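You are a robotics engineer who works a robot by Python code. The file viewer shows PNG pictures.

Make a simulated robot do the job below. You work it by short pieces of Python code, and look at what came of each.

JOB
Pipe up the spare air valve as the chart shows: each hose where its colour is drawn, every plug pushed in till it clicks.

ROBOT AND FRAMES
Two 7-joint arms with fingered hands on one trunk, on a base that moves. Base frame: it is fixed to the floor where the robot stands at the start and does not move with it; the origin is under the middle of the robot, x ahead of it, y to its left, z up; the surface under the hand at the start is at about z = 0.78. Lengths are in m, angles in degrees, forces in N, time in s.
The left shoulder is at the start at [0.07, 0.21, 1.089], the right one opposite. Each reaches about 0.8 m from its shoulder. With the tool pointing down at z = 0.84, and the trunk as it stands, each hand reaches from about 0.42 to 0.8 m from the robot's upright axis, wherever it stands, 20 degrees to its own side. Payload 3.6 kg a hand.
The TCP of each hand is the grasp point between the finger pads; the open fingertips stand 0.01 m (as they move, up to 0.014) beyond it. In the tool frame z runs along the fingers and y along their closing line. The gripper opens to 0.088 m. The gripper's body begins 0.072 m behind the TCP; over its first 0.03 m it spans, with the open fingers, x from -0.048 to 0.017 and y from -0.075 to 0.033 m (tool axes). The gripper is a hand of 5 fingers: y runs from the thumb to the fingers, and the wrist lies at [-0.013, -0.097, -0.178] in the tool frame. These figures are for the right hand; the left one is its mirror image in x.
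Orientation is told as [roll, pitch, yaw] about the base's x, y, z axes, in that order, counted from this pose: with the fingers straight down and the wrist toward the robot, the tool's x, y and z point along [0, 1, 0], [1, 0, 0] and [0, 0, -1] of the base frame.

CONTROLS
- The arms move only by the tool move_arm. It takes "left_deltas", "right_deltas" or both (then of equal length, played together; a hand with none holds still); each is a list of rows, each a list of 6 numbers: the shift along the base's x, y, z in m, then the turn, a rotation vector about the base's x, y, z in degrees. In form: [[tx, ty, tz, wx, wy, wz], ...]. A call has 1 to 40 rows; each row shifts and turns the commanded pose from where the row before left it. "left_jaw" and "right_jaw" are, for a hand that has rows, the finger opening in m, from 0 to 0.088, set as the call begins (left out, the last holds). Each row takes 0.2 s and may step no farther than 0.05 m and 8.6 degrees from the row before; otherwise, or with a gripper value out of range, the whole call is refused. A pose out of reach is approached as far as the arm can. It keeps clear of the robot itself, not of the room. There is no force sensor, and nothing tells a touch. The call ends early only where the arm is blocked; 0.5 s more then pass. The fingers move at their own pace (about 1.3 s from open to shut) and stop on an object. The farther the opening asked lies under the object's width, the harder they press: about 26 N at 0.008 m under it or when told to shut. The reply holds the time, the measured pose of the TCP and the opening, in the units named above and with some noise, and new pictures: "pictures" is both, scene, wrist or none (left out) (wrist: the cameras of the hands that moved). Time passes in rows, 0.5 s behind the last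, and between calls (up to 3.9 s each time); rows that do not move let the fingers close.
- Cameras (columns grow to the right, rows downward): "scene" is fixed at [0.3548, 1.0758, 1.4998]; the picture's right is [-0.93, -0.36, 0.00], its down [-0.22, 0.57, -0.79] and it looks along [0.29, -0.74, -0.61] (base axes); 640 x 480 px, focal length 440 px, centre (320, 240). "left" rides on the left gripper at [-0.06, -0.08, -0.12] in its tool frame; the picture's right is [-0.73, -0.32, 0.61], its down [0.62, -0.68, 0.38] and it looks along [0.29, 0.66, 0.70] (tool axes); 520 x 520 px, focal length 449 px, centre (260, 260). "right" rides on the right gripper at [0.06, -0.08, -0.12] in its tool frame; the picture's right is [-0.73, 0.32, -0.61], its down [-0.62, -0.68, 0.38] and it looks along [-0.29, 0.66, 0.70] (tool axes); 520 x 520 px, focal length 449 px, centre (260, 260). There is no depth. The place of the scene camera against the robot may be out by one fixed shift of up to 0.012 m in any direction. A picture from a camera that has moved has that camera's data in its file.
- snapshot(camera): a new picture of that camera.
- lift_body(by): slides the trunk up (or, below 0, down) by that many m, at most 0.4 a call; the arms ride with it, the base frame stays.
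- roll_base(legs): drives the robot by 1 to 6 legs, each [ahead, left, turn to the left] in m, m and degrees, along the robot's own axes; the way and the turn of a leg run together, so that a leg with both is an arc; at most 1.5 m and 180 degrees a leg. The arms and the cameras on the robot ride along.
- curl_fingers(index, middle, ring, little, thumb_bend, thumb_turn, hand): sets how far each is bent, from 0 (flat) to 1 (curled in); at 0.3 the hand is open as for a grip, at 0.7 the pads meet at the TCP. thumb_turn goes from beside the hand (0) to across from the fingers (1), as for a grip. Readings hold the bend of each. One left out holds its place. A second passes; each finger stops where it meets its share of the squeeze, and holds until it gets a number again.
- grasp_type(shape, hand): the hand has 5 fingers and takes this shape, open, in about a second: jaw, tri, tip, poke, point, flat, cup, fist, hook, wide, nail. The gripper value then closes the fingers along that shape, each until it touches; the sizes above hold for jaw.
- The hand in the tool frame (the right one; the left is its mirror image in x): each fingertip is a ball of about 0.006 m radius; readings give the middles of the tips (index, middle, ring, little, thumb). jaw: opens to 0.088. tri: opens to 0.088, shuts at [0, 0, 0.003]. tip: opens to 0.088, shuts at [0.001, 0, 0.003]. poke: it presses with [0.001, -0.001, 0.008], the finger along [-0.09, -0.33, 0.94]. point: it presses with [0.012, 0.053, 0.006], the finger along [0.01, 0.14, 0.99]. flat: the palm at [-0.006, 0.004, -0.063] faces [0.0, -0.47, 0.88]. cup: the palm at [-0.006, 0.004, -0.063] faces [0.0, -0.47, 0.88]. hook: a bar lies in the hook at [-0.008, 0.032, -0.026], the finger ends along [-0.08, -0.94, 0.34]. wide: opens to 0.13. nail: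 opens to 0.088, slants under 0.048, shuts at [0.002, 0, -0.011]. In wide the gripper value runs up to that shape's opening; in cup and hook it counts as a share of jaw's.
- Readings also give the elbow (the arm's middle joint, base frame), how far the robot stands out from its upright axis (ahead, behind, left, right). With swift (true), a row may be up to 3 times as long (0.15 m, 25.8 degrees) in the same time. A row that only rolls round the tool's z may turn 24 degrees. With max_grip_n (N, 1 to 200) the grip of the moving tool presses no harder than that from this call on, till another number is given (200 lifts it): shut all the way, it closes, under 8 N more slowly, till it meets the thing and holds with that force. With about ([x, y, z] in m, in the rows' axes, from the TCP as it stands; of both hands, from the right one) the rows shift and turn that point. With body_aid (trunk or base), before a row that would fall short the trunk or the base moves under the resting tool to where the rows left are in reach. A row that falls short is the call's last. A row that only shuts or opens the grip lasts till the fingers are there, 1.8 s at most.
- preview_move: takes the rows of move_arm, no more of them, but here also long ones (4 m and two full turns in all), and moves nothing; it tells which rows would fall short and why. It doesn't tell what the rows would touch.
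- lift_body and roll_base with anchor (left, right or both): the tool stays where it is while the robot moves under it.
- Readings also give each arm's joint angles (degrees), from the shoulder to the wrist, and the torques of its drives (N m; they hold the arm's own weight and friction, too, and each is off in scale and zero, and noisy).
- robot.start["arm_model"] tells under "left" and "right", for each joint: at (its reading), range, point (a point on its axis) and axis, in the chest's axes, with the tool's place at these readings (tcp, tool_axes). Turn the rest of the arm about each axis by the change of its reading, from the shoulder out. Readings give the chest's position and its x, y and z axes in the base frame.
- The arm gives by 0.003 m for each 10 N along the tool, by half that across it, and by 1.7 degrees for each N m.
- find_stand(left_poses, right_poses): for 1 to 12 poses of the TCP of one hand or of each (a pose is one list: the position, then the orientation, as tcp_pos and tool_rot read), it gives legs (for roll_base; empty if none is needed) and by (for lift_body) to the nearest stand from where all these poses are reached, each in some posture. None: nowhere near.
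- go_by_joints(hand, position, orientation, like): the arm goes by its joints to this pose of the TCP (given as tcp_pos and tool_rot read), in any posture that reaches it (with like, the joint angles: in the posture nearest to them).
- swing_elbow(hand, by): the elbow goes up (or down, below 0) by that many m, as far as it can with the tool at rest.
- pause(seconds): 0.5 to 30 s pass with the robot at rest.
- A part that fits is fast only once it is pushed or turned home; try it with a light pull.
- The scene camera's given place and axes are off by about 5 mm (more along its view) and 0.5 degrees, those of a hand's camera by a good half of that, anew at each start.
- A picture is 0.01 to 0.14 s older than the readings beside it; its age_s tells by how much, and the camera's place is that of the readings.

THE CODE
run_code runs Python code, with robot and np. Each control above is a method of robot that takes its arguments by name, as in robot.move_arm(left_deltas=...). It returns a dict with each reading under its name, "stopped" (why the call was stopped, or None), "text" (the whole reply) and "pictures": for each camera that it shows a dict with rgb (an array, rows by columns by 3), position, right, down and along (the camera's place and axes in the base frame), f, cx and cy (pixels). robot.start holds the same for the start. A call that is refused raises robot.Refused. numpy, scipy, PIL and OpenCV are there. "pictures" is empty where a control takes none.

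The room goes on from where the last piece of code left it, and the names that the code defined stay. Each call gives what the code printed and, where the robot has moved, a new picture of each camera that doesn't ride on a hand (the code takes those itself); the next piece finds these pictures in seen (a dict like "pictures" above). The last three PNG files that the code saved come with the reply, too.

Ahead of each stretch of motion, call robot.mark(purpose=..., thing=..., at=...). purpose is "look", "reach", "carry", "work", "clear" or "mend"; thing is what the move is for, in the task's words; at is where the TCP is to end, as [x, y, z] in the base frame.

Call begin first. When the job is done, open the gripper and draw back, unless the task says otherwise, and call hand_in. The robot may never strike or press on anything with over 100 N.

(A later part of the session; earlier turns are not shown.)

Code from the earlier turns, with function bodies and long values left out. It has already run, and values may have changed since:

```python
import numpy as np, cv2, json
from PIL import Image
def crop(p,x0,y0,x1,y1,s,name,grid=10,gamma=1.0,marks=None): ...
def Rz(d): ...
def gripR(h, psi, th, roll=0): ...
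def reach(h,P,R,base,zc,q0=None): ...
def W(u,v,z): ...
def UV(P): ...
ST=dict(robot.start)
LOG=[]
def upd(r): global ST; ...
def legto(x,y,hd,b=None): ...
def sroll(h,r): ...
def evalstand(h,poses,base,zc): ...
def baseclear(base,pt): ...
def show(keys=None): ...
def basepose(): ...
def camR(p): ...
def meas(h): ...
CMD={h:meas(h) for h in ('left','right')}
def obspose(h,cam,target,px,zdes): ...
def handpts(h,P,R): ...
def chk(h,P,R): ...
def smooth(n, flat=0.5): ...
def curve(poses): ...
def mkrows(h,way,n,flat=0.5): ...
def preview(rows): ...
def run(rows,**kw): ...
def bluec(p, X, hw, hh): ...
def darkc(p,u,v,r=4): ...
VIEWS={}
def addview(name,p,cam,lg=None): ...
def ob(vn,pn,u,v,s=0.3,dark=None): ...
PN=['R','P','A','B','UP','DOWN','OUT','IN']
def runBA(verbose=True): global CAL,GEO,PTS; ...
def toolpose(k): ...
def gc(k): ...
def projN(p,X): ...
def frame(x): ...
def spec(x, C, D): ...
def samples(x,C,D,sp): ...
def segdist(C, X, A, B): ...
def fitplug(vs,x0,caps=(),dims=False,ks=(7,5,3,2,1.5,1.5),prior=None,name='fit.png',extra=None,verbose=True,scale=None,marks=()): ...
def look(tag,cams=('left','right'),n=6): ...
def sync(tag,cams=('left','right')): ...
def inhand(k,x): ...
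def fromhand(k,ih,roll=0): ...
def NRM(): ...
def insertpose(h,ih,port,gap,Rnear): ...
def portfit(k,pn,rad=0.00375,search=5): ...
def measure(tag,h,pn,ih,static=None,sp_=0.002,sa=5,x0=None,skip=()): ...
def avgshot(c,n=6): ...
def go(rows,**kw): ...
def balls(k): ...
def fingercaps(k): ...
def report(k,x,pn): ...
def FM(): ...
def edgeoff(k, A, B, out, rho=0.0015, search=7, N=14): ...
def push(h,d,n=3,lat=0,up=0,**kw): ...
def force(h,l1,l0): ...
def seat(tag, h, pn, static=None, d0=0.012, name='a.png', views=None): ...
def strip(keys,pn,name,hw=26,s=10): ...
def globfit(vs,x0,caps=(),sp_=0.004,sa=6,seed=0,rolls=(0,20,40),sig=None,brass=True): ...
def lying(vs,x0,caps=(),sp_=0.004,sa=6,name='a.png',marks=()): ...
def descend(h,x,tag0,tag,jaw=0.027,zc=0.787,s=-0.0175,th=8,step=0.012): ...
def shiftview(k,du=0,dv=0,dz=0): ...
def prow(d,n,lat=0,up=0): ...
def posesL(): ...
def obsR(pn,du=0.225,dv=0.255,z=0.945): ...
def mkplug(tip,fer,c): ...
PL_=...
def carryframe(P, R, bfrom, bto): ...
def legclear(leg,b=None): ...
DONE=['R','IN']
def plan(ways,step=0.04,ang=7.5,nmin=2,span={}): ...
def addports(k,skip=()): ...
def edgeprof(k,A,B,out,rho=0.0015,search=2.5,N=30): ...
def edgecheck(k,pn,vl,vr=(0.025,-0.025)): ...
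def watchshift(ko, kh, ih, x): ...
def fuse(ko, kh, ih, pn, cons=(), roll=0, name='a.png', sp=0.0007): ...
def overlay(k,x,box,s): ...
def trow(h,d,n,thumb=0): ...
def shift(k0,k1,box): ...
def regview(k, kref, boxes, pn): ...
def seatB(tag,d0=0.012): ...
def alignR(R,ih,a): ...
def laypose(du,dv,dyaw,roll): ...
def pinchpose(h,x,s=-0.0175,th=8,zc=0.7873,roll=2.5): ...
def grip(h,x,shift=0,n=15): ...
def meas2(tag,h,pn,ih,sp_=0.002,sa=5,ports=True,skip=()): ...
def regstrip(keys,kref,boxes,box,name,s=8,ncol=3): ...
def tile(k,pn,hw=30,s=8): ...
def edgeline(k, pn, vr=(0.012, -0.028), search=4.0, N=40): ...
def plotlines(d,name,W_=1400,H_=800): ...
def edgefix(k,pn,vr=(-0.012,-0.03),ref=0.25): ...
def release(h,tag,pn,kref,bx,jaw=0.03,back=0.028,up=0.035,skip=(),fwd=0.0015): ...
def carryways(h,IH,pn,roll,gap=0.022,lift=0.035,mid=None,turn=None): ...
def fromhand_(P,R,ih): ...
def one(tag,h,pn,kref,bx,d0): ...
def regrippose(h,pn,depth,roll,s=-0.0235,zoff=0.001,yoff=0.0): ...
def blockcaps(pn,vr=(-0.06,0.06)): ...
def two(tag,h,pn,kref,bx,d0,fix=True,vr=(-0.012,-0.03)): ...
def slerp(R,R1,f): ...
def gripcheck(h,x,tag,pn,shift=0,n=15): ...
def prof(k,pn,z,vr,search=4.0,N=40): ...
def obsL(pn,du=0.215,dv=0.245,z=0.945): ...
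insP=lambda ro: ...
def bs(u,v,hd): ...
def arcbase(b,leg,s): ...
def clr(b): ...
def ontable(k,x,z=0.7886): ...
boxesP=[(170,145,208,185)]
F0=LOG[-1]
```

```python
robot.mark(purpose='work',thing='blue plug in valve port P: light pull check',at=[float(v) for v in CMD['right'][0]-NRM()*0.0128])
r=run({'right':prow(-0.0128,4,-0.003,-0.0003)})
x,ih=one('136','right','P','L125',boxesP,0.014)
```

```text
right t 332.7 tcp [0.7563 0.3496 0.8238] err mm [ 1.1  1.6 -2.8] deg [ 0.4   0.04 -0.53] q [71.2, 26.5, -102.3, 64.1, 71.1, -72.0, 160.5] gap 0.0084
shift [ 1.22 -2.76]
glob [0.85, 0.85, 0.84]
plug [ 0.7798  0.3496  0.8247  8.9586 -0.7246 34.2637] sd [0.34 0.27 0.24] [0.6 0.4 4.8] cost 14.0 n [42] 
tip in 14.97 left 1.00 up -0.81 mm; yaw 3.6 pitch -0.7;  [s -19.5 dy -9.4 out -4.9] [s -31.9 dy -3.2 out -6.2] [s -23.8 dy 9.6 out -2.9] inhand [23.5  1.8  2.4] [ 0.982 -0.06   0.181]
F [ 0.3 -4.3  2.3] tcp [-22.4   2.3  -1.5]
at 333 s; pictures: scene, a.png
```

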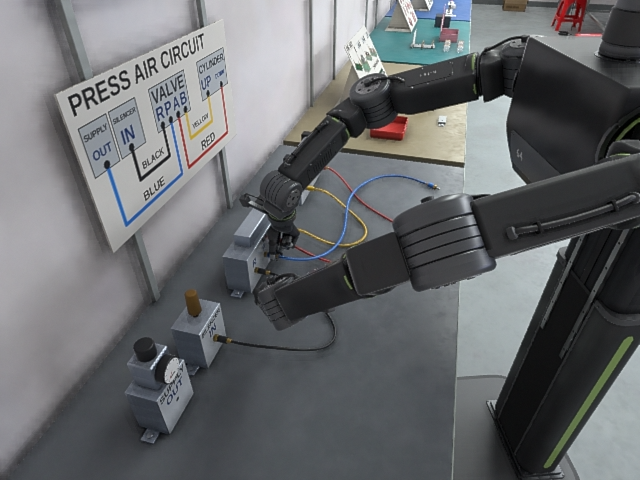

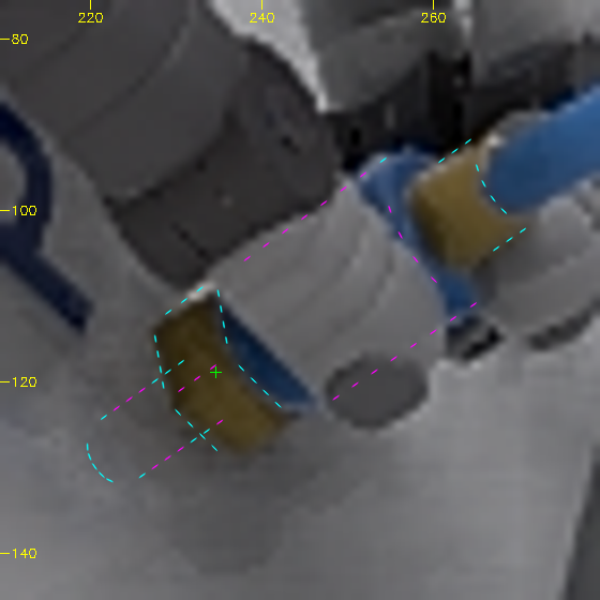

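```python
r=run({'right':prow(-0.002,1,0.001,0)+[[0.]*6]+prow(0.002,1)})
DONE.append('P'); release('right','137','P','L125',boxesP,skip=PN,back=0.028,jaw=0.024)
Image.fromarray(VIEWS['R137']['p']['rgb']).save('c.png')
Image.fromarray(np.hstack([tile('R137','P',30,10),tile('R137','A',30,10)])).save('b.png')
def depths(k,pns):
    for pn in pns:
        caps=fingercaps(k); x0=np.r_[PTS[pn],GEO[1],0,0]
        g=globfit([k],x0,caps=caps,sig=[0.001,0.001,0.0002,3,1]); g[2]=PTS[pn][2]; xs=fitplug([k],g,caps=caps,name=None,ks=(2,1.5),prior=[.02,.02,.0001,20,1,60],verbose=False)
        print(k,pn,(FM().T@(xs[:3]-PTS[pn])*1e3).round(2),xs[3:].round(1))
depths('R137',['P','A','B'])
```

```text
right t 333.6 tcp [0.7565 0.35   0.826 ] err mm [ 1.4  1.  -0.6] deg [ 0.4   0.04 -0.33] q [71.3, 26.6, -102.3, 64.4, 71.0, -72.1, 160.6] gap 0.0083
right t 336.1 tcp [0.7246 0.3299 0.8593] err mm [ 0.9 -1.5  1.3] deg [ 0.4   0.04 -0.53] q [78.0, 34.3, -107.7, 81.9, 72.5, -74.1, 169.5] gap 0.0248
glob [1.85, 1.84, 1.82]
plug [ 0.7795  0.3488  0.8255  7.9677  0.5063 21.7734] sd [0.06 0.13 0.15] [0.3 0.5 1.7] cost 31.6 n [55, 51] 
tip in 14.55 left -0.06 up 0.30 mm; yaw 2.6 pitch 0.5;  [s -48.9 dy -13.9 out 32.2] [s -63.5 dy -13.3 out 29.9] [s -55.1 dy 22.7 out 31.7] inhand [50.4  1.5 43.3] [ 0.986 -0.054  0.155]
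cam [-11.   4. 179.]
glob [0.93, 0.9, 0.89]
R137 P [ 0.25 -1.03  0.04] [ 6.9 -2.8 20.6]
glob [0.95, 0.92, 0.92]
R137 A [ 0.33 -0.56  0.03] [ 4.   0.1 38.3]
glob [0.94, 0.88, 0.86]
R137 B [ 0.28 -0.96  0.  ] [ 5.3  0.6 -2.1]
at 336 s; pictures: scene, a.png, c.png, b.png
```

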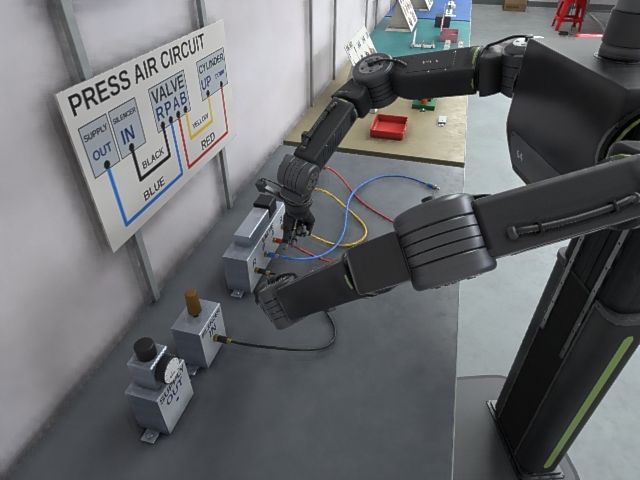

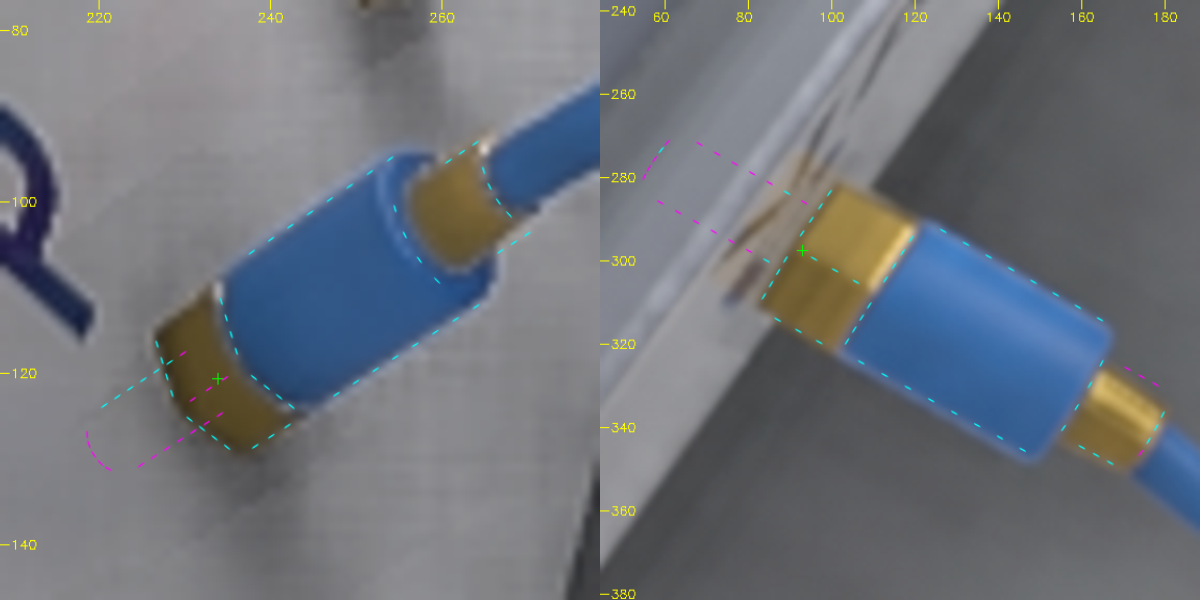

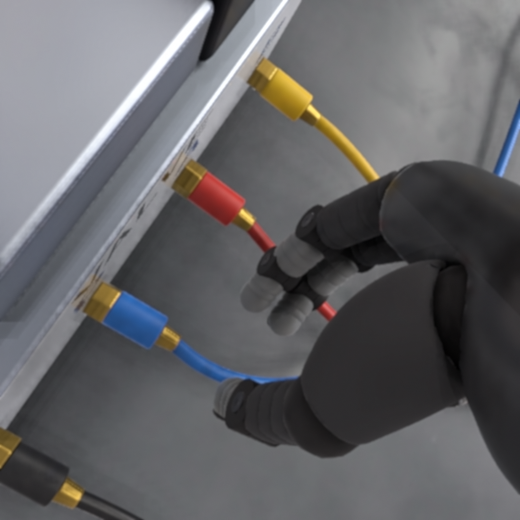

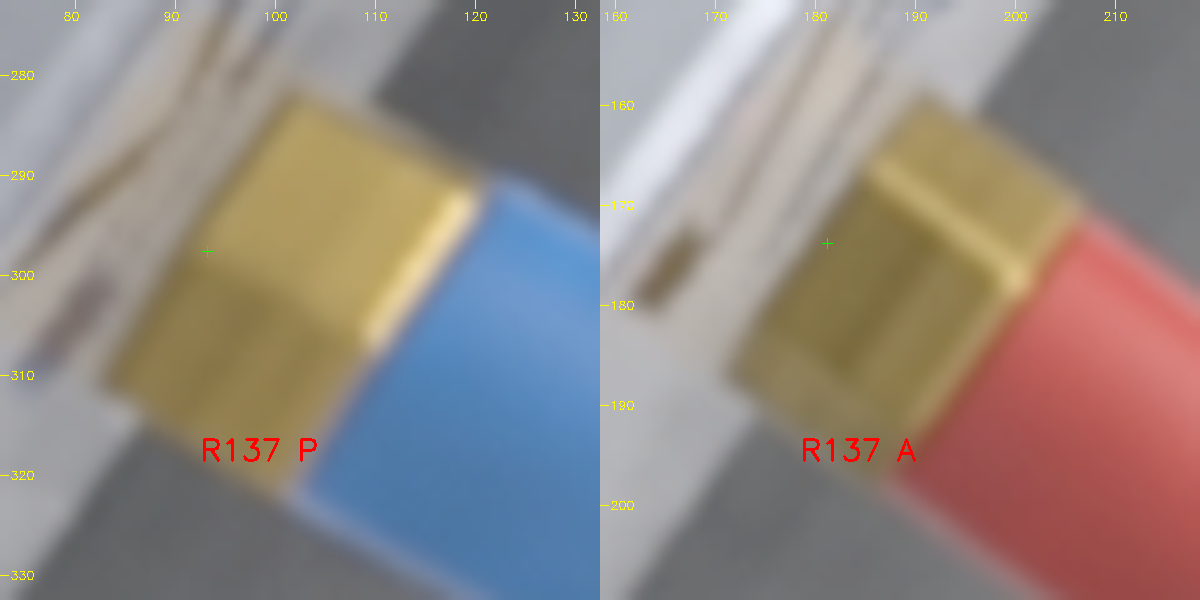

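```python
addview('S7',avgshot('scene'),'scene'); c=gc('S7')
crop(VIEWS['S7']['p'],300,150,460,280,7,'a.png',gamma=0.8,marks=projN(c,np.array([PL_['B2'][:3]])))
out=[]
for k in VIEWS:
    c=gc(k); X=PTS['OUT']+[0,0,0.09]; u=projN(c,X)[0]
    if (X-c['position'])@c['along']>0 and (u>20).all() and (u<500).all(): out.append((k,u.round(0).tolist(),UV(c['position']).round(2).tolist()))
print(out)
```

```text
[('S0', [166.0, 366.0], [0.46, 1.04, 1.5]), ('L0', [68.0, 433.0], [0.43, 0.19, 1.28]), ('R1', [246.0, 100.0], [0.4, 0.37, 1.25]), ('R2', [65.0, 235.0], [0.63, 0.6, 1.25]), ('R3', [66.0, 237.0], [0.63, 0.6, 1.25]), ('L24', [51.0, 193.0], [0.57, 0.81, 0.95]), ('L26', [51.0, 193.0], [0.57, 0.81, 0.95]), ('L27', [51.0, 193.0], [0.57, 0.81, 0.95]), ('L28', [51.0, 193.0], [0.57, 0.81, 0.95]), ('L29', [51.0, 193.0], [0.57, 0.81, 0.95]), ('L30', [51.0, 193.0], [0.57, 0.81, 0.95]), ('L31', [51.0, 193.0], [0.57, 0.81, 0.95]), ('S1', [166.0, 366.0], [0.46, 1.04, 1.5]), ('S2', [166.0, 366.0], [0.46, 1.04, 1.5]), ('S3', [166.0, 366.0], [0.46, 1.04, 1.5]), ('S4', [166.0, 366.0], [0.46, 1.04, 1.5]), ('S5', [166.0, 366.0], [0.46, 1.04, 1.5]), ('S6', [166.0, 366.0], [0.46, 1.04, 1.5]), ('S7', [166.0, 366.0], [0.46, 1.04, 1.5])]
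at 336 s; pictures: a.png
```

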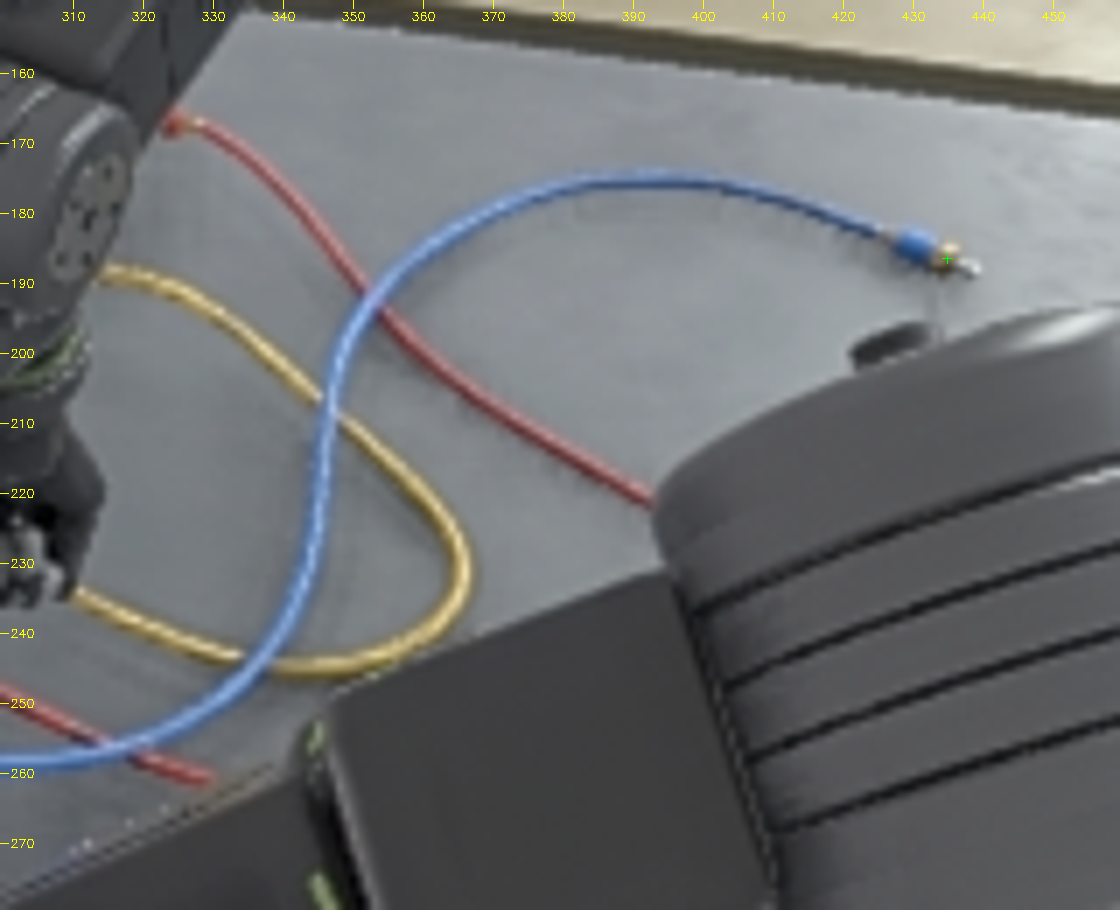

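```python
O=PTS['OUT']; F=FM()
def ov(k,box,s):
    c=gc(k); a=crop(c,*box,s,None,grid=20,gamma=0.7)
    def ln(A,B,col):
        U=(projN(c,np.array([O+F@A,O+F@B]))-box[:2]+0.5)*s; cv2.line(a,tuple(U[0].astype(int)),tuple(U[1].astype(int)),col,1)
    for z in(0.055,0.085,0.115,0.145): ln([0,-0.04,z],[0,0.04,z],(255,0,0))
    ln([0,0,0],[0,0,0.145],(255,0,0)); ln([0.035,0,0.055],[0.035,0,0.145],(0,255,0))
    return cv2.resize(a,(600,600))
Image.fromarray(np.vstack([np.hstack([ov('S7',(115,325,215,425),6),ov('R1',(196,40,296,140),6)]),np.hstack([ov('R2',(0,150,160,310),4),ov('L26',(0,90,240,330),3)])])).save('b.png')
```

```text
at 336 s; pictures: b.png
```

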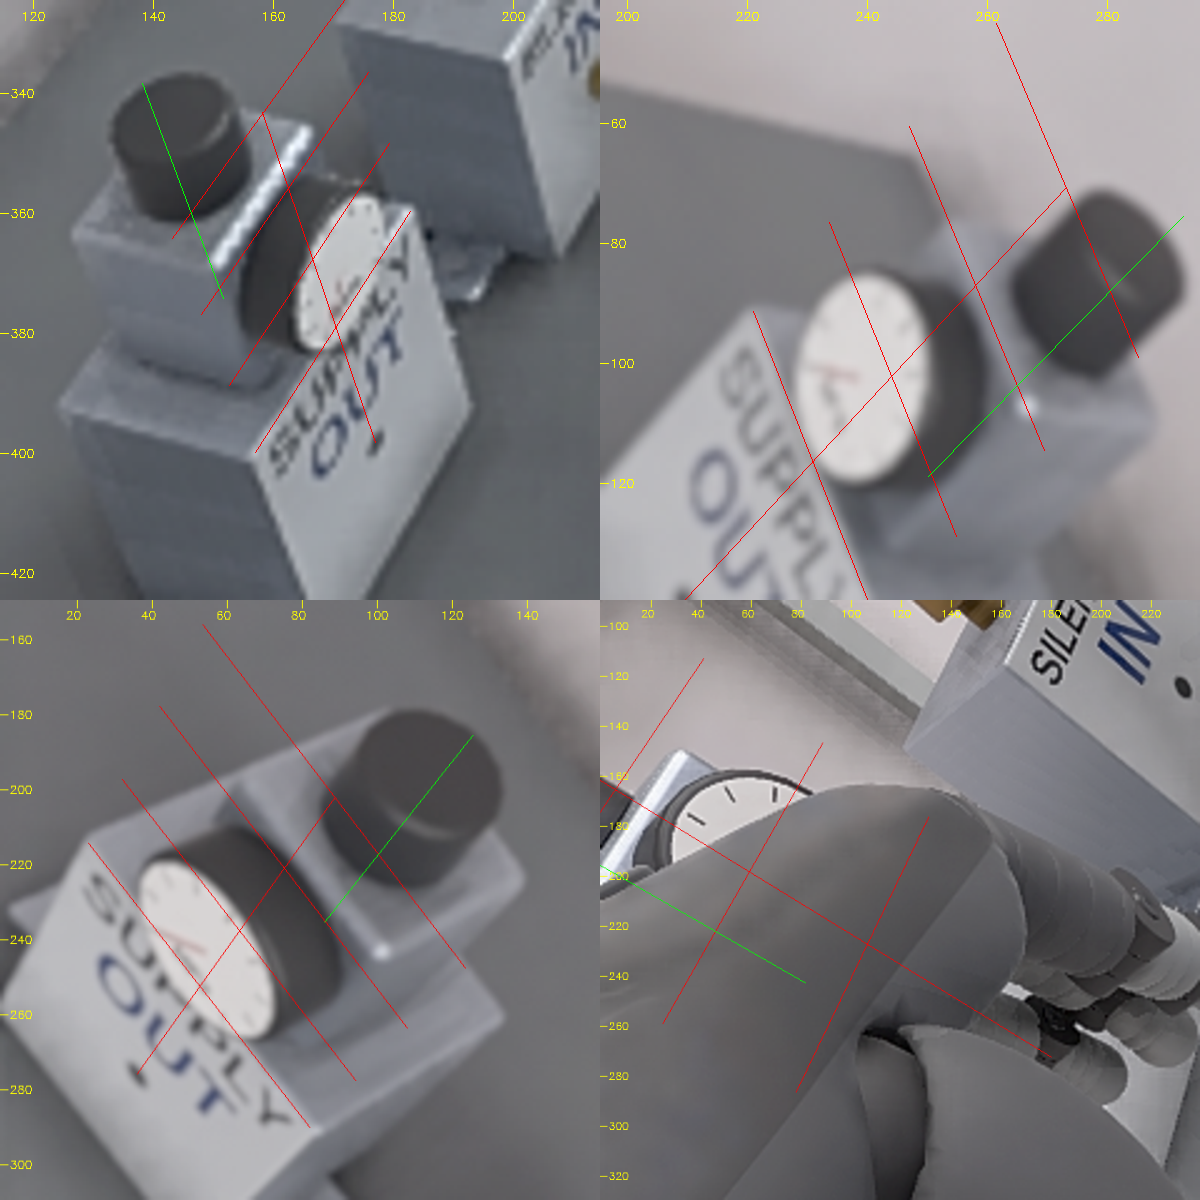

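```python
def tri3(obs):
    A=np.zeros((3,3)); b=np.zeros(3)
    for k,u,v in obs:
        c=gc(k); d=c['along']+c['right']*(u-c['cx']+0.5)/c['f']+c['down']*(v-c['cy']+0.5)/c['f']; d/=np.linalg.norm(d); M=np.eye(3)-np.outer(d,d); A+=M; b+=M@c['position']
    return np.linalg.solve(A,b)
G=tri3([('S7',171,369.5),('R1',239,102.5),('R2',54,243)]); K=tri3([('S7',143,344),('R1',284,80),('R2',113,196)])
print('gauge',(F.T@(G-O)*1e3).round(1),'knob top',(F.T@(K-O)*1e3).round(1))
print('regulator corner',(F.T@(tri3([('S7',150.5,369),('R2',71*0+24,200)])-O)*1e3).round(0),(F.T@(tri3([('S7',165,346),('R1',267,107),('R2',101,243)])-O)*1e3).round(0))
pts=dict(cam=[0.06,-0.08,-0.12],thk=[0.0,-0.035,-0.035],thb=[0.005,-0.045,-0.06],b1=[0.017,-0.075,-0.072],b2=[0.017,-0.075,-0.102],b3=[0.017,0.033,-0.072],b4=[0.017,0.033,-0.102],wrist=[-0.013,-0.097,-0.178],brk=[0.04,-0.07,-0.125],kn=[0.02,0.04,-0.035])
for roll in(45,55,65):
    P_,R_=regrippose('right','OUT',0.014,roll,s=-0.018)
    print(roll,{k:(F.T@(P_+R_@np.array(p)-O)*1e3).round(0).astype(int).tolist() for k,p in pts.items()})
```

```text
gauge [-7.7  0.1 83.2] knob top [ 28.6   0.3 134.3]
regulator corner [-12.  31. 119.] [ 11. -22. 108.]
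45 {'cam': [25, -34, 147], 'thk': [-23, 0, 50], 'thb': [-22, -11, 75], 'b1': [-11, 0, 106], 'b2': [-16, -21, 127], 'b3': [-11, -76, 29], 'b4': [-16, -97, 50], 'wrist': [-56, -55, 193], 'brk': [4, -43, 142], 'kn': [-3, -55, -1]}
55 {'cam': [25, -59, 139], 'thk': [-23, -9, 49], 'thb': [-22, -24, 72], 'b1': [-11, -18, 104], 'b2': [-16, -42, 121], 'b3': [-11, -80, 16], 'b4': [-16, -104, 33], 'wrist': [-56, -88, 180], 'brk': [4, -67, 132], 'kn': [-3, -54, -11]}
65 {'cam': [25, -82, 127], 'thk': [-23, -18, 47], 'thb': [-22, -36, 67], 'b1': [-11, -36, 100], 'b2': [-16, -63, 112], 'b3': [-11, -82, 2], 'b4': [-16, -109, 14], 'wrist': [-56, -118, 162], 'brk': [4, -89, 119], 'kn': [-3, -52, -20]}
at 336 s; pictures: none, as the robot has not moved
```

```python
insO=lambda gap,ro=60:insertpose('right',(np.array([0.0165,-0.001,0.007]),np.array([0.982,0,0.19])),'OUT',gap,gripR('right',GEO[1],8,ro))
qr=np.array(ST['right_joint angles']); ql=np.array(ST['left_joint angles'])
for u in(0.15,0.18):
 for v in(0.48,0.54,0.60):
  for hd in(15,25,35):
    b=bs(u,v,hd); cl=baseclear((u,v,hd),(0.407,0.834))
    r1=[reach('right',*insO(g),b,1.255,q0=qr) for g in(0.022,-0.025)]; l=reach('left',*obsL('OUT',z=0.95),b,1.255,q0=ql)
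    print(u,v,hd,'leg',round(cl,3),'right',[round(a[2]) if a[1]<5e-4 else -1 for a in r1],r1[1][0].round(0),'left',round(l[2]) if l[1]<5e-4 else -1,UV(l[3]).round(2))
```

```text
0.15 0.48 15 leg 0.118 right [25, -1] [ 64.  -8. -90.  11.  98. -45. 126.] left -1 [0.4  0.84 1.13]
0.15 0.48 25 leg 0.127 right [10, 30] [ 60.  13. -77.  36.  78. -47. 142.] left -1 [0.37 0.83 1.13]
0.15 0.48 35 leg 0.147 right [5, 19] [ 51.  31. -65.  56.  67. -51. 153.] left -1 [0.34 0.82 1.14]
0.15 0.54 15 leg 0.074 right [24, 23] [ 61.   3. -75.  25.  81. -49. 128.] left 30 [0.4  0.93 1.15]
0.15 0.54 25 leg 0.091 right [12, 26] [ 57.  26. -78.  52.  77. -47. 146.] left -1 [0.38 0.87 1.13]
0.15 0.54 35 leg 0.112 right [8, 16] [ 59.  44. -88.  66.  81. -40. 156.] left -1 [0.35 0.86 1.14]
0.15 0.6 15 leg 0.043 right [23, 32] [ 59.  18. -78.  44.  81. -49. 133.] left 24 [0.4  0.99 1.17]
0.15 0.6 25 leg 0.065 right [18, 29] [ 52.  36. -71.  61.  75. -49. 143.] left 10 [0.39 0.91 1.13]
0.15 0.6 35 leg 0.078 right [8, 21] [ 49.  52. -75.  73.  78. -43. 151.] left -1 [0.35 0.89 1.13]
0.18 0.48 15 leg 0.1 right [14, 18] [ 64.  -5. -94.  22.  95. -44. 135.] left 25 [0.41 0.89 1.16]
0.18 0.48 25 leg 0.106 right [7, 17] [ 58.  19. -80.  52.  72. -47. 155.] left -1 [0.4  0.84 1.13]
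0.18 0.48 35 leg 0.123 right [6, 6] [ 57.  37. -83.  67.  70. -44. 166.] left -1 [0.36 0.83 1.14]
0.18 0.54 15 leg 0.053 right [11, 28] [ 59.  13. -80.  47.  75. -49. 144.] left 35 [0.4  0.97 1.16]
0.18 0.54 25 leg 0.066 right [10, 17] [ 53.  30. -75.  64.  69. -49. 155.] left 24 [0.39 0.91 1.14]
0.18 0.54 35 leg 0.088 right [8, 8] [ 52.  47. -79.  76.  70. -43. 164.] left -1 [0.37 0.86 1.13]
0.18 0.6 15 leg 0.016 right [14, 27] [ 57.  24. -81.  58.  76. -48. 145.] left 23 [0.41 1.02 1.19]
0.18 0.6 25 leg 0.038 right [7, 18] [ 57.  41. -86.  71.  77. -43. 154.] left 32 [0.39 0.99 1.16]
0.18 0.6 35 leg 0.053 right [5, 12] [ 50.  56. -79.  82.  73. -40. 160.] left -1 [0.38 0.9  1.13]
at 336 s; pictures: none, as the robot has not moved
```

```python
b1=basepose(); b2=bs(0.165,0.55,18); leg2=legto(*b2); print(leg2,legclear(leg2))
sync('137',('right',)); CMD['left']=toolpose('L125')
xb=PL_['B2'].copy(); xb[3]=164
Pg,Rg=pinchpose('right',xb,s=-0.0178,zc=0.7869); Pa=Pg+[0,0,0.045]
Po,Ro=carryframe(*obsL('OUT',z=0.955),b1,b2); print(handpts('left',Po,Ro))
P,R=CMD['right']; Pl,Rl=CMD['left']
w=[((0.66,0.30,0.90),20,22),((0.58,0.18,0.90),65,14),((0.52,0.0,0.885),120,3)]
ways=[(np.array(p),gripR('right',ps,8,ro)) for p,ps,ro in w]+[(Pa,Rg)]
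rows=plan({'right':ways,'left':[(Pl+[0,0.02,0.028],Rl),(Po+[0,-0.02,0.02],Ro),(Po,Ro)]},span={'left':(0.2,0.6)},ang=8.3,step=0.045); print(len(rows['left']))
print(robot.preview_move(left_deltas=rows['left'],right_deltas=rows['right'])['text'])
```

```text
[0.09158736325851352, 0.2760333912593937, -2.0503029617784065] [0.0602 0.3897 0.1684]
{'tcp': [0.693, 0.604, 0.851], 'thumb': [0.666, 0.645, 0.842], 'index': [0.715, 0.561, 0.857], 'little': [0.747, 0.587, 0.876], 'knuck': [0.698, 0.576, 0.906], 'wrist': [0.631, 0.713, 1.011], 'cam': [0.586, 0.651, 0.955]}
27
every row is in reach
left fingertips at the last pose, as now bent (base frame): [[0.638, 0.647, 0.851], [0.65, 0.655, 0.851], [0.637, 0.691, 0.896], [0.643, 0.698, 0.902], [0.617, 0.685, 0.844]]
right fingertips at the last pose, as now bent (base frame): [[0.461, -0.171, 0.833], [0.476, -0.175, 0.831], [0.488, -0.206, 0.877], [0.497, -0.21, 0.881], [0.459, -0.209, 0.831]]
at 336 s; pictures: scene
```

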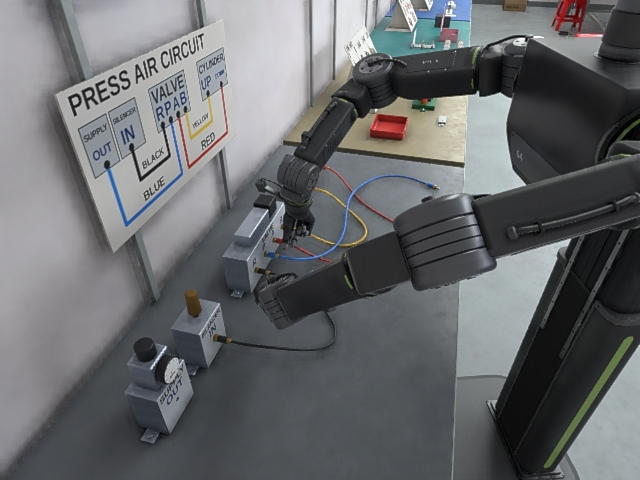

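```python
robot.mark(purpose='reach',thing='second plug of the blue hose',at=[float(v) for v in Pg])
r=go(rows,right_jaw=0.028)
look('138'); x=lying(['R138'],xb,caps=fingercaps('R138'),marks=balls('R138'))
Image.fromarray(np.hstack([VIEWS[k]['p']['rgb'] for k in('L138','R138')])).save('b.png')
```

```text
right t 341.8 tcp [ 0.4652 -0.1917  0.8344] err mm [ 0.6  0.3 -0.5] deg [-0.07  0.12  0.2 ] q [46.0, 99.5, -130.0, 73.3, 12.8, 60.2, 29.9] gap 0.0279
left t 341.8 tcp [0.6302 0.6673 0.8507] err mm [-0.2 -1.8 -0.5] deg [-0.32 -0.37 -0.25] q [76.7, 23.1, -124.9, 42.5, -5.0, 45.5, 76.1] gap 0.0316
glob [1.05, 1.0, 0.95]
plug [  0.4452  -0.1904   0.789  158.37     1.0064  -2.6495] sd [0.1 0.1 0.2] [0.3 0.4 1.3] cost 14.3 n [43]
at 342 s; pictures: scene, a.png, b.png
```

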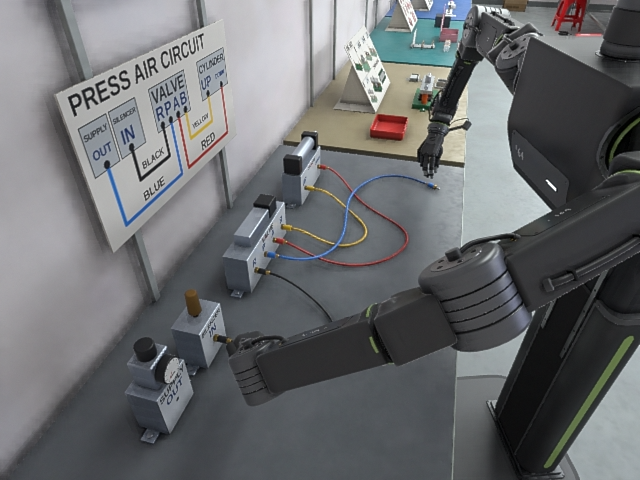

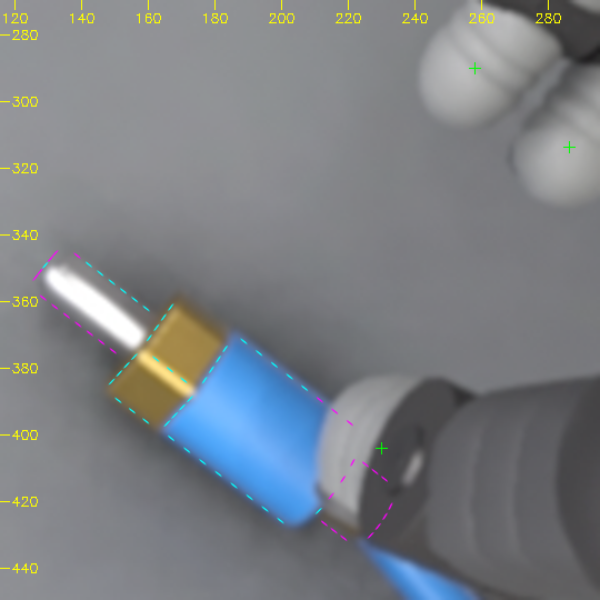

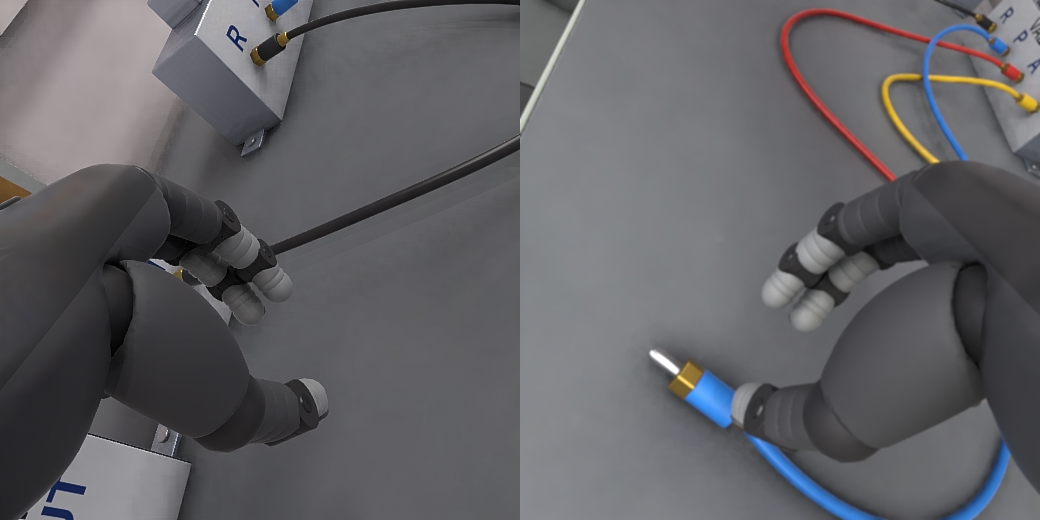

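```python
x=descend('right',x,'138','139',jaw=0.028,zc=0.7868,s=-0.0178); show(['right_fingertips'])
```

```text
right t 343.6 tcp [ 0.4611 -0.1958  0.7908] err mm [-1.4  0.5  1. ] deg [-0.17 -0.15  0.12] q [37.7, 88.1, -136.7, 65.3, 35.4, 64.0, 20.6] gap 0.028
glob [1.04, 0.98, 0.95]
plug [  0.4445  -0.1896   0.789  160.2964   2.5117  -5.9519] sd [0.13 0.12 0.2 ] [0.5 0.7 1.2] cost 23.1 n [54] 
tip in -395.61 left -559.77 up -35.70 mm; yaw 155.0 pitch 2.5;  [s -10.3 dy -21.3 out 0.5] [s -24.6 dy -20.7 out -0.6] [s -17.4 dy 20.4 out 1.4] inhand [17.6 -1.2  4.2] [ 0.995 -0.029  0.091]
ball z [np.float64(0.7901), np.float64(0.7883), np.float64(0.7887)]
right_fingertips [[0.008, 0.0204, 0.0027], [-0.0064, 0.0202, 0.0025], [-0.0205, -0.0053, -0.0467], [-0.0307, -0.0081, -0.0519], [-0.0002, -0.0211, 0.0012]]
at 344 s; pictures: scene, a.png
```

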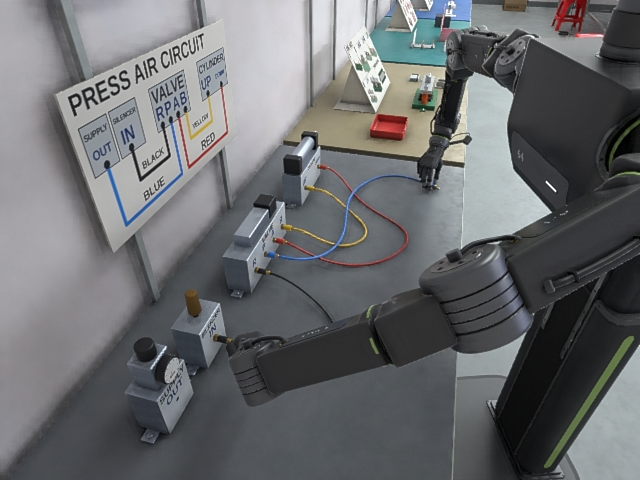

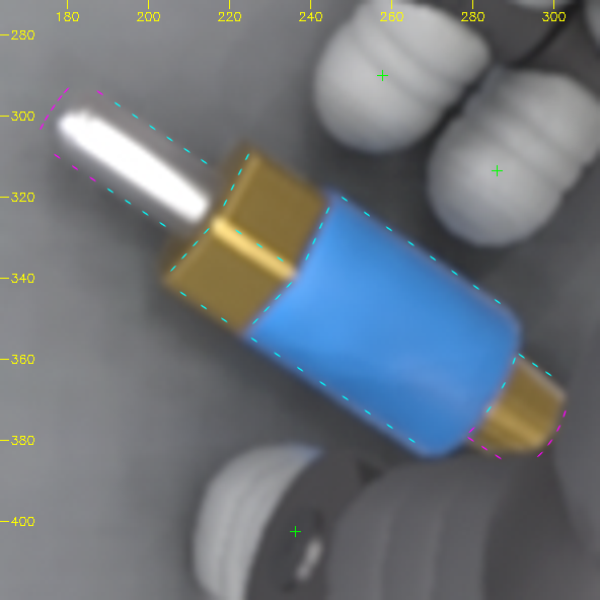

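```python
print(x, leg2, b2)
print(meas('right'), meas('left'))
print(CMD)
```

```text
[  0.4445  -0.1896   0.789  160.2964   2.5117  -5.9519] [0.09158736325851352, 0.2760333912593937, -2.0503029617784065] [ 0.1105  0.5635 23.6   ]
(array([ 0.4611, -0.1958,  0.7908]), array([[-0.9239,  0.3662, -0.1111],
       [ 0.3578,  0.9296,  0.0883],
       [ 0.1356,  0.0419, -0.9899]])) (array([0.6299, 0.6678, 0.8517]), array([[ 0.7756,  0.6175,  0.1311],
       [ 0.6305, -0.768 , -0.1129],
       [ 0.031 ,  0.1702, -0.9849]]))
{'left': (array([0.6304, 0.6691, 0.8512]), array([[ 0.7733,  0.6219,  0.1238],
       [ 0.6334, -0.7662, -0.1079],
       [ 0.0277,  0.1618, -0.9864]])), 'right': (array([ 0.4625, -0.1963,  0.7898]), array([[-0.9228,  0.3683, -0.1135],
       [ 0.3594,  0.9287,  0.0915],
       [ 0.139 ,  0.0436, -0.9893]]))}
at 344 s; pictures: none, as the robot has not moved
```

```python
x,IH=gripcheck('right',x,'140','OUT',n=16)
```

```text
right t 345.0 tcp [ 0.461  -0.1958  0.7904] err mm [-1.5  0.5  0.6] deg [-0.17 -0.15  0.12] q [37.7, 88.1, -136.7, 65.3, 35.4, 63.9, 20.6] gap 0.0092
right_fingertips [[0.0054, 0.0104, 0.0029], [-0.0069, 0.01, 0.0029], [-0.0208, -0.0063, -0.0484], [-0.0311, -0.0068, -0.0545], [0.0002, -0.0107, 0.002]]
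right_bend [0.67, 0.67, 0.97, 0.98, 0.66, 1.0]
glob [0.96, 0.94, 0.88]
plug [  0.4472  -0.1882   0.7838 158.4013  -1.0654  -7.4034] sd [0.32 0.4  0.69] [0.7 0.9 1.2] cost 10.9 n [40] 
tip in -392.58 left -908.31 up -41.80 mm; yaw 153.1 pitch -1.1;  [s -10.2 dy -9.5 out 4.3] [s -22.3 dy -9.1 out 2.4] [s -15.5 dy 11.6 out 4.4] inhand [14.8  1.   8.8] [0.988 0.002 0.154]
at 345 s; pictures: scene, a.png
```

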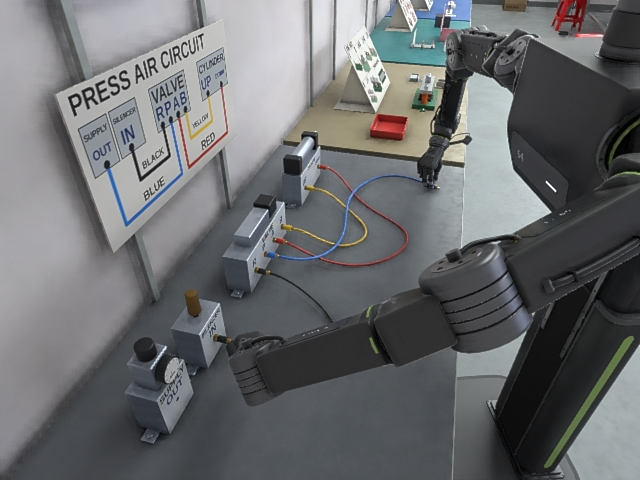

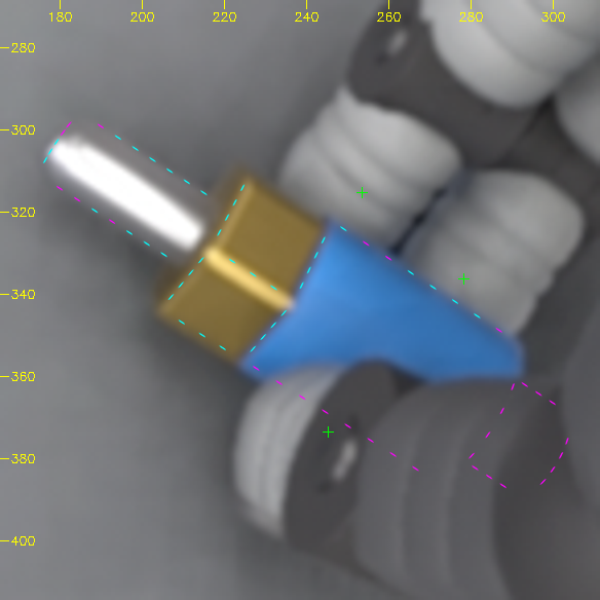

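```python
x=ontable('R140',x); IH=report('R140',x,'OUT')
print(IH)
print(basepose(), UV([0.48,-0.05,0.87]), UV([0.5,0.12,0.89]))
for k in ['OUT','IN','P','R']:
    print(k, PTS[k] if k in PTS else None)
print(list(PTS.keys()))
wr=carryways('right',IH,'OUT',60)
print(wr)
```

```text
tip in -395.06 left -910.73 up -36.98 mm; yaw 153.1 pitch -1.1;  [s -11.2 dy -12.5 out -0.6] [s -23.3 dy -12.2 out -2.5] [s -16.5 dy 8.6 out -0.6] inhand [16.6 -2.1  4. ] [0.988 0.002 0.154]
(array([ 0.0166, -0.0021,  0.004 ]), array([0.9881, 0.0016, 0.1541]))
[ 0.1421  0.2728 25.6528] [ 0.4728 -0.0966  0.87  ] [0.5093 0.0706 0.89  ]
OUT [0.7407 0.7578 0.8253]
IN [0.7537 0.6183 0.8253]
P [0.7788 0.3494 0.8253]
R [0.7732 0.4092 0.8253]
['A', 'B', 'DOWN', 'IN', 'OUT', 'P', 'R', 'UP', 'm_ff', 'm_nf', 'm_nr', 'm_sf', 'n_ff', 'n_fr', 'n_nf', 'n_nr', 'n_sf', 'si_lb', 'si_lt', 'si_rb', 'si_rt', 'su_lb', 'su_lt', 'su_rb', 'su_rt', 'va_lb', 'va_lt', 'va_rb', 'va_rt']
(array([0.6882, 0.7507, 0.8242]), array([[ 0.9961,  0.0481,  0.074 ],
       [-0.0403, -0.4977,  0.8664],
       [ 0.0785, -0.866 , -0.4938]]), np.float64(158.40126204373942), np.float64(-153.07330464258357))
at 345 s; pictures: none, as the robot has not moved
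```

```python
P0,R0=CMD['right']
w1=[(P0+np.array([0,0,0.035]),R0),(np.array([0.48,-0.05,0.87]),gripR('right',135,8,0)),(np.array([0.50,0.12,0.89]),gripR('right',100,8,0))]
for P,R in w1: print(chk('right',P,R))
bp=basepose()
print(bp,b2)
for h,(P,R) in (('right',w1[-1]),('left',CMD['left'])):
    for f in (0,0.25,0.5,0.75,1):
        b=np.array(bp)*(1-f)+np.array(b2)*f
        P2,R2=carryframe(P,R,bp,b)
        hp=np.array([UV(p) for p in handpts(h,P2,R2)])
        print(h,f,UV(P2),hp.min(0),hp.max(0))
print(obsL('OUT',z=0.955))
```

```text
(array([ -8.,  96., -90.,  73.,  33.,  63.,  21.]), np.float64(0.0), 18, array([ 0.41, -0.21,  1.25]))
(array([  26.,  113., -104.,  118.,   52.,   23.,   17.]), np.float64(0.0), 26, array([ 0.36, -0.21,  1.33]))
(array([  84.,   96., -147.,  144.,  -14.,  -53.,  111.]), np.float64(0.0152), 0, array([ 0.39, -0.21,  1.23]))
[ 0.1421  0.2728 25.6528] [ 0.1105  0.5635 23.6   ]
Traceback (most recent call last):
  File "code211", line 10, in <module>
    hp=np.array([UV(p) for p in handpts(h,P2,R2)])
                 ~~^^^
  File "code7", line 6, in UV
    def UV(P): return BM.T@np.array(P)
                      ~~~~^~~~~~~~~~~~
numpy._core._exceptions._UFuncNoLoopError: ufunc 'matmul' did not contain a loop with signature matching types (dtype('float64'), dtype('<U3')) -> None
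at 345 s; pictures: none, as the robot has not moved
```

```python
hp=handpts('right',*CMD['right']); print(type(hp), list(hp.keys()) if isinstance(hp,dict) else len(hp))
def hpb(h,P,R):
    hp=handpts(h,P,R)
    vals=list(hp.values()) if isinstance(hp,dict) else [p[1] for p in hp]
    return np.array([UV(p) for p in vals])
for h,(P,R) in (('right',w1[1]),('left',CMD['left'])):
    for f in (0,0.25,0.5,0.75,1):
        b=np.array(bp)*(1-f)+np.array(b2)*f
        P2,R2=carryframe(P,R,bp,b)
        q=hpb(h,P2,R2)
        print(h,f,UV(P2),q.min(0),q.max(0))
print(obsL('OUT',z=0.955))
for P,psi in [((0.48,-0.05,0.87),135),((0.52,-0.03,0.87),120),((0.55,0.0,0.88),110),((0.56,0.05,0.88),100),((0.58,0.1,0.89),90),((0.60,0.15,0.89),80)]:
    print(P,psi,chk('right',np.array(P),gripR('right',psi,8,0)))
```

```text
<class 'dict'> ['tcp', 'thumb', 'index', 'little', 'knuck', 'wrist', 'cam']
right 0 [ 0.4728 -0.0966  0.87  ] [ 0.371  -0.2273  0.869 ] [ 0.5222 -0.1102  1.044 ]
right 0.25 [ 0.4774 -0.1669  0.87  ] [ 0.369  -0.2984  0.869 ] [ 0.5203 -0.1803  1.044 ]
right 0.5 [ 0.4833 -0.2372  0.87  ] [ 0.368  -0.3698  0.869 ] [ 0.5185 -0.2505  1.044 ]
right 0.75 [ 0.4904 -0.3074  0.87  ] [ 0.3681 -0.4402  0.869 ] [ 0.5186 -0.3208  1.044 ]
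right 1 [ 0.4988 -0.3775  0.87  ] [ 0.3702 -0.5118  0.869 ] [ 0.5208 -0.3913  1.044 ]
left 0 [0.6927 0.6044 0.8512] [0.6467 0.4886 0.842 ] [0.8007 0.648  1.011 ]
left 0.25 [0.691  0.536  0.8512] [0.638 0.421 0.842] [0.7921 0.5796 1.011 ]
left 0.5 [0.6906 0.4676 0.8512] [0.6303 0.3533 0.842 ] [0.7855 0.5111 1.011 ]
left 0.75 [0.6914 0.3993 0.8512] [0.6234 0.2855 0.842 ] [0.7798 0.4425 1.011 ]
left 1 [0.6935 0.3309 0.8512] [0.6187 0.2166 0.842 ] [0.7752 0.3736 1.011 ]
(array([0.6125, 0.9405, 0.8512]), array([[ 0.7955,  0.594 ,  0.1198],
       [ 0.6054, -0.788 , -0.1123],
       [ 0.0277,  0.1618, -0.9864]]))
(0.48, -0.05, 0.87) 135 (array([  26.,  113., -104.,  118.,   52.,   23.,   17.]), np.float64(0.0), 26, array([ 0.36, -0.21,  1.33]))
(0.52, -0.03, 0.87) 120 (array([  65.,  117., -125.,  121.,   33.,    1.,   43.]), np.float64(0.0), 22, array([ 0.29, -0.22,  1.29]))
(0.55, 0.0, 0.88) 110 (array([  47.,  111., -109.,  127.,  -29.,  -15.,  120.]), np.float64(0.0), 17, array([ 0.34, -0.22,  1.3 ]))
(0.56, 0.05, 0.88) 100 (array([ 29., 103., -90., 134., -15., -35., 120.]), np.float64(0.0), 10, array([ 0.39, -0.21,  1.29]))
(0.58, 0.1, 0.89) 90 (array([ 17.,  94., -70., 138.,   2., -53., 115.]), np.float64(0.0), 6, array([ 0.42, -0.2 ,  1.25]))
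(0.6, 0.15, 0.89) 80 (array([ 38.,  80., -82., 136.,  11., -72., 116.]), np.float64(0.0), 8, array([ 0.46, -0.18,  1.19]))
at 345 s; pictures: none, as the robot has not moved
```

```python
wA=(np.array([0.52,-0.04,0.875]),gripR('right',122,8,0))
for h,(P,R) in (('right',wA),('left',CMD['left'])):
    for f in (0,0.25,0.5,0.75,1):
        b=np.array(bp)*(1-f)+np.array(b2)*f
        P2,R2=carryframe(P,R,b,bp)
        q=hpb(h,P2,R2)
        print(h,f,UV(P2),q.min(0),q.max(0))
print(LOG[-1].keys())
print(LOG[-1]['right_joints'] if 'right_joints' in LOG[-1] else None)
for uv,psi,ro in [((0.52,0.25,0.88),115,0),((0.55,0.33,0.89),90,0),((0.55,0.42,0.89),70,10),((0.56,0.55,0.89),50,20),((0.6,0.6,0.88),30,35),((0.64,0.66,0.87),15,50)]:
    print(uv,psi,reach('right',W(*uv),gripR('right',psi,8,ro),b2,1.254))
print(reach('right',wr[0],wr[1],b2,1.254))
```

```text
right 0 [ 0.5136 -0.0906  0.875 ] [ 0.4124 -0.2094  0.874 ] [ 0.5602 -0.1179  1.049 ]
right 0.25 [ 0.5097 -0.0205  0.875 ] [ 0.4153 -0.1394  0.874 ] [ 0.563  -0.0479  1.049 ]
right 0.5 [0.5058 0.0495 0.875 ] [ 0.4183 -0.0682  0.874 ] [0.5658 0.0212 1.049 ]
right 0.75 [0.5019 0.1196 0.875 ] [0.4212 0.0028 0.874 ] [0.5686 0.0912 1.049 ]
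right 1 [0.4979 0.1897 0.875 ] [0.4242 0.073  0.874 ] [0.5714 0.1613 1.049 ]
left 0 [0.6927 0.6044 0.8512] [0.6467 0.4886 0.842 ] [0.8007 0.648  1.011 ]
left 0.25 [0.695  0.6728 0.8512] [0.6565 0.556  0.842 ] [0.8093 0.7164 1.011 ]
left 0.5 [0.6973 0.7412 0.8512] [0.6653 0.6235 0.842 ] [0.818  0.7848 1.011 ]
left 0.75 [0.6996 0.8095 0.8512] [0.675 0.692 0.842] [0.8265 0.8522 1.011 ]
left 1 [0.7018 0.8778 0.8512] [0.6847 0.7595 0.842 ] [0.8351 0.9204 1.011 ]
dict_keys(['stopped', 'text', 'time_s', 'left_tcp_pos', 'left_tool_rot', 'left_finger_gap', 'left_shape', 'left_bend', 'left_fingertips', 'left_joint angles', 'left_joint torques', 'left_elbow', 'right_tcp_pos', 'right_tool_rot', 'right_finger_gap', 'right_shape', 'right_bend', 'right_fingertips', 'right_joint angles', 'right_joint torques', 'right_elbow', "right joints allow a turn about the tool's z of", 'trunk travel left (down, up)', 'robot x, y, heading', 'stands out', 'chest position', 'chest axes'])
None
(0.52, 0.25, 0.88) 115 (array([  42.9188,  108.8509, -106.2662,  128.8742,  -35.1343,  -15.2926,  121.4509]), np.float64(5.260265786137749e-07), np.float64(15.125755234992909), array([0.3255, 0.1005, 1.3015]))
(0.55, 0.33, 0.89) 90 (array([ 14.8289,  93.6763, -71.6794, 141.046 ,  -4.285 , -55.7415, 117.6693]), np.float64(1.6127651463831704e-06), np.float64(2.9539730320146305), array([0.3898, 0.1193, 1.2486]))
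(0.55, 0.42, 0.89) 70 (array([  76.0589,   66.9735, -122.3747,  140.7455,   23.4701,  -81.    ,  137.5628]), np.float64(4.098885084639305e-06), np.float64(1.4210854715202004e-14), array([0.4893, 0.2012, 1.2049]))
(0.56, 0.55, 0.89) 50 (array([  91.1691,   32.8917, -127.7276,  125.4769,   55.5489,  -74.7958,  170.4271]), np.float64(2.1756744157563215e-06), np.float64(1.572926894078961), array([0.5633, 0.3705, 1.2425]))
(0.6, 0.6, 0.88) 30 (array([  77.9592,   36.6504, -109.686 ,  111.5868,   62.945 ,  -69.884 ,  171.1001]), np.float64(1.6630577327734675e-06), np.float64(0.899869312702748), array([0.5546, 0.3515, 1.1904]))
(0.64, 0.66, 0.87) 15 (array([ 56.2352,  33.742 , -82.7366,  98.9065,  57.8505, -68.8323, 170.1033]), np.float64(2.814605386824835e-06), np.float64(1.8967223246311846), array([0.5239, 0.3543, 1.107 ]))
(array([ 38.7642,  14.9564, -43.7662,  63.8722,  46.0216, -65.8349, 141.621 ]), np.float64(2.0850580611360203e-06), np.float64(15.165130933323894), array([0.469 , 0.425 , 1.0326]))
at 345 s; pictures: none, as the robot has not moved
```

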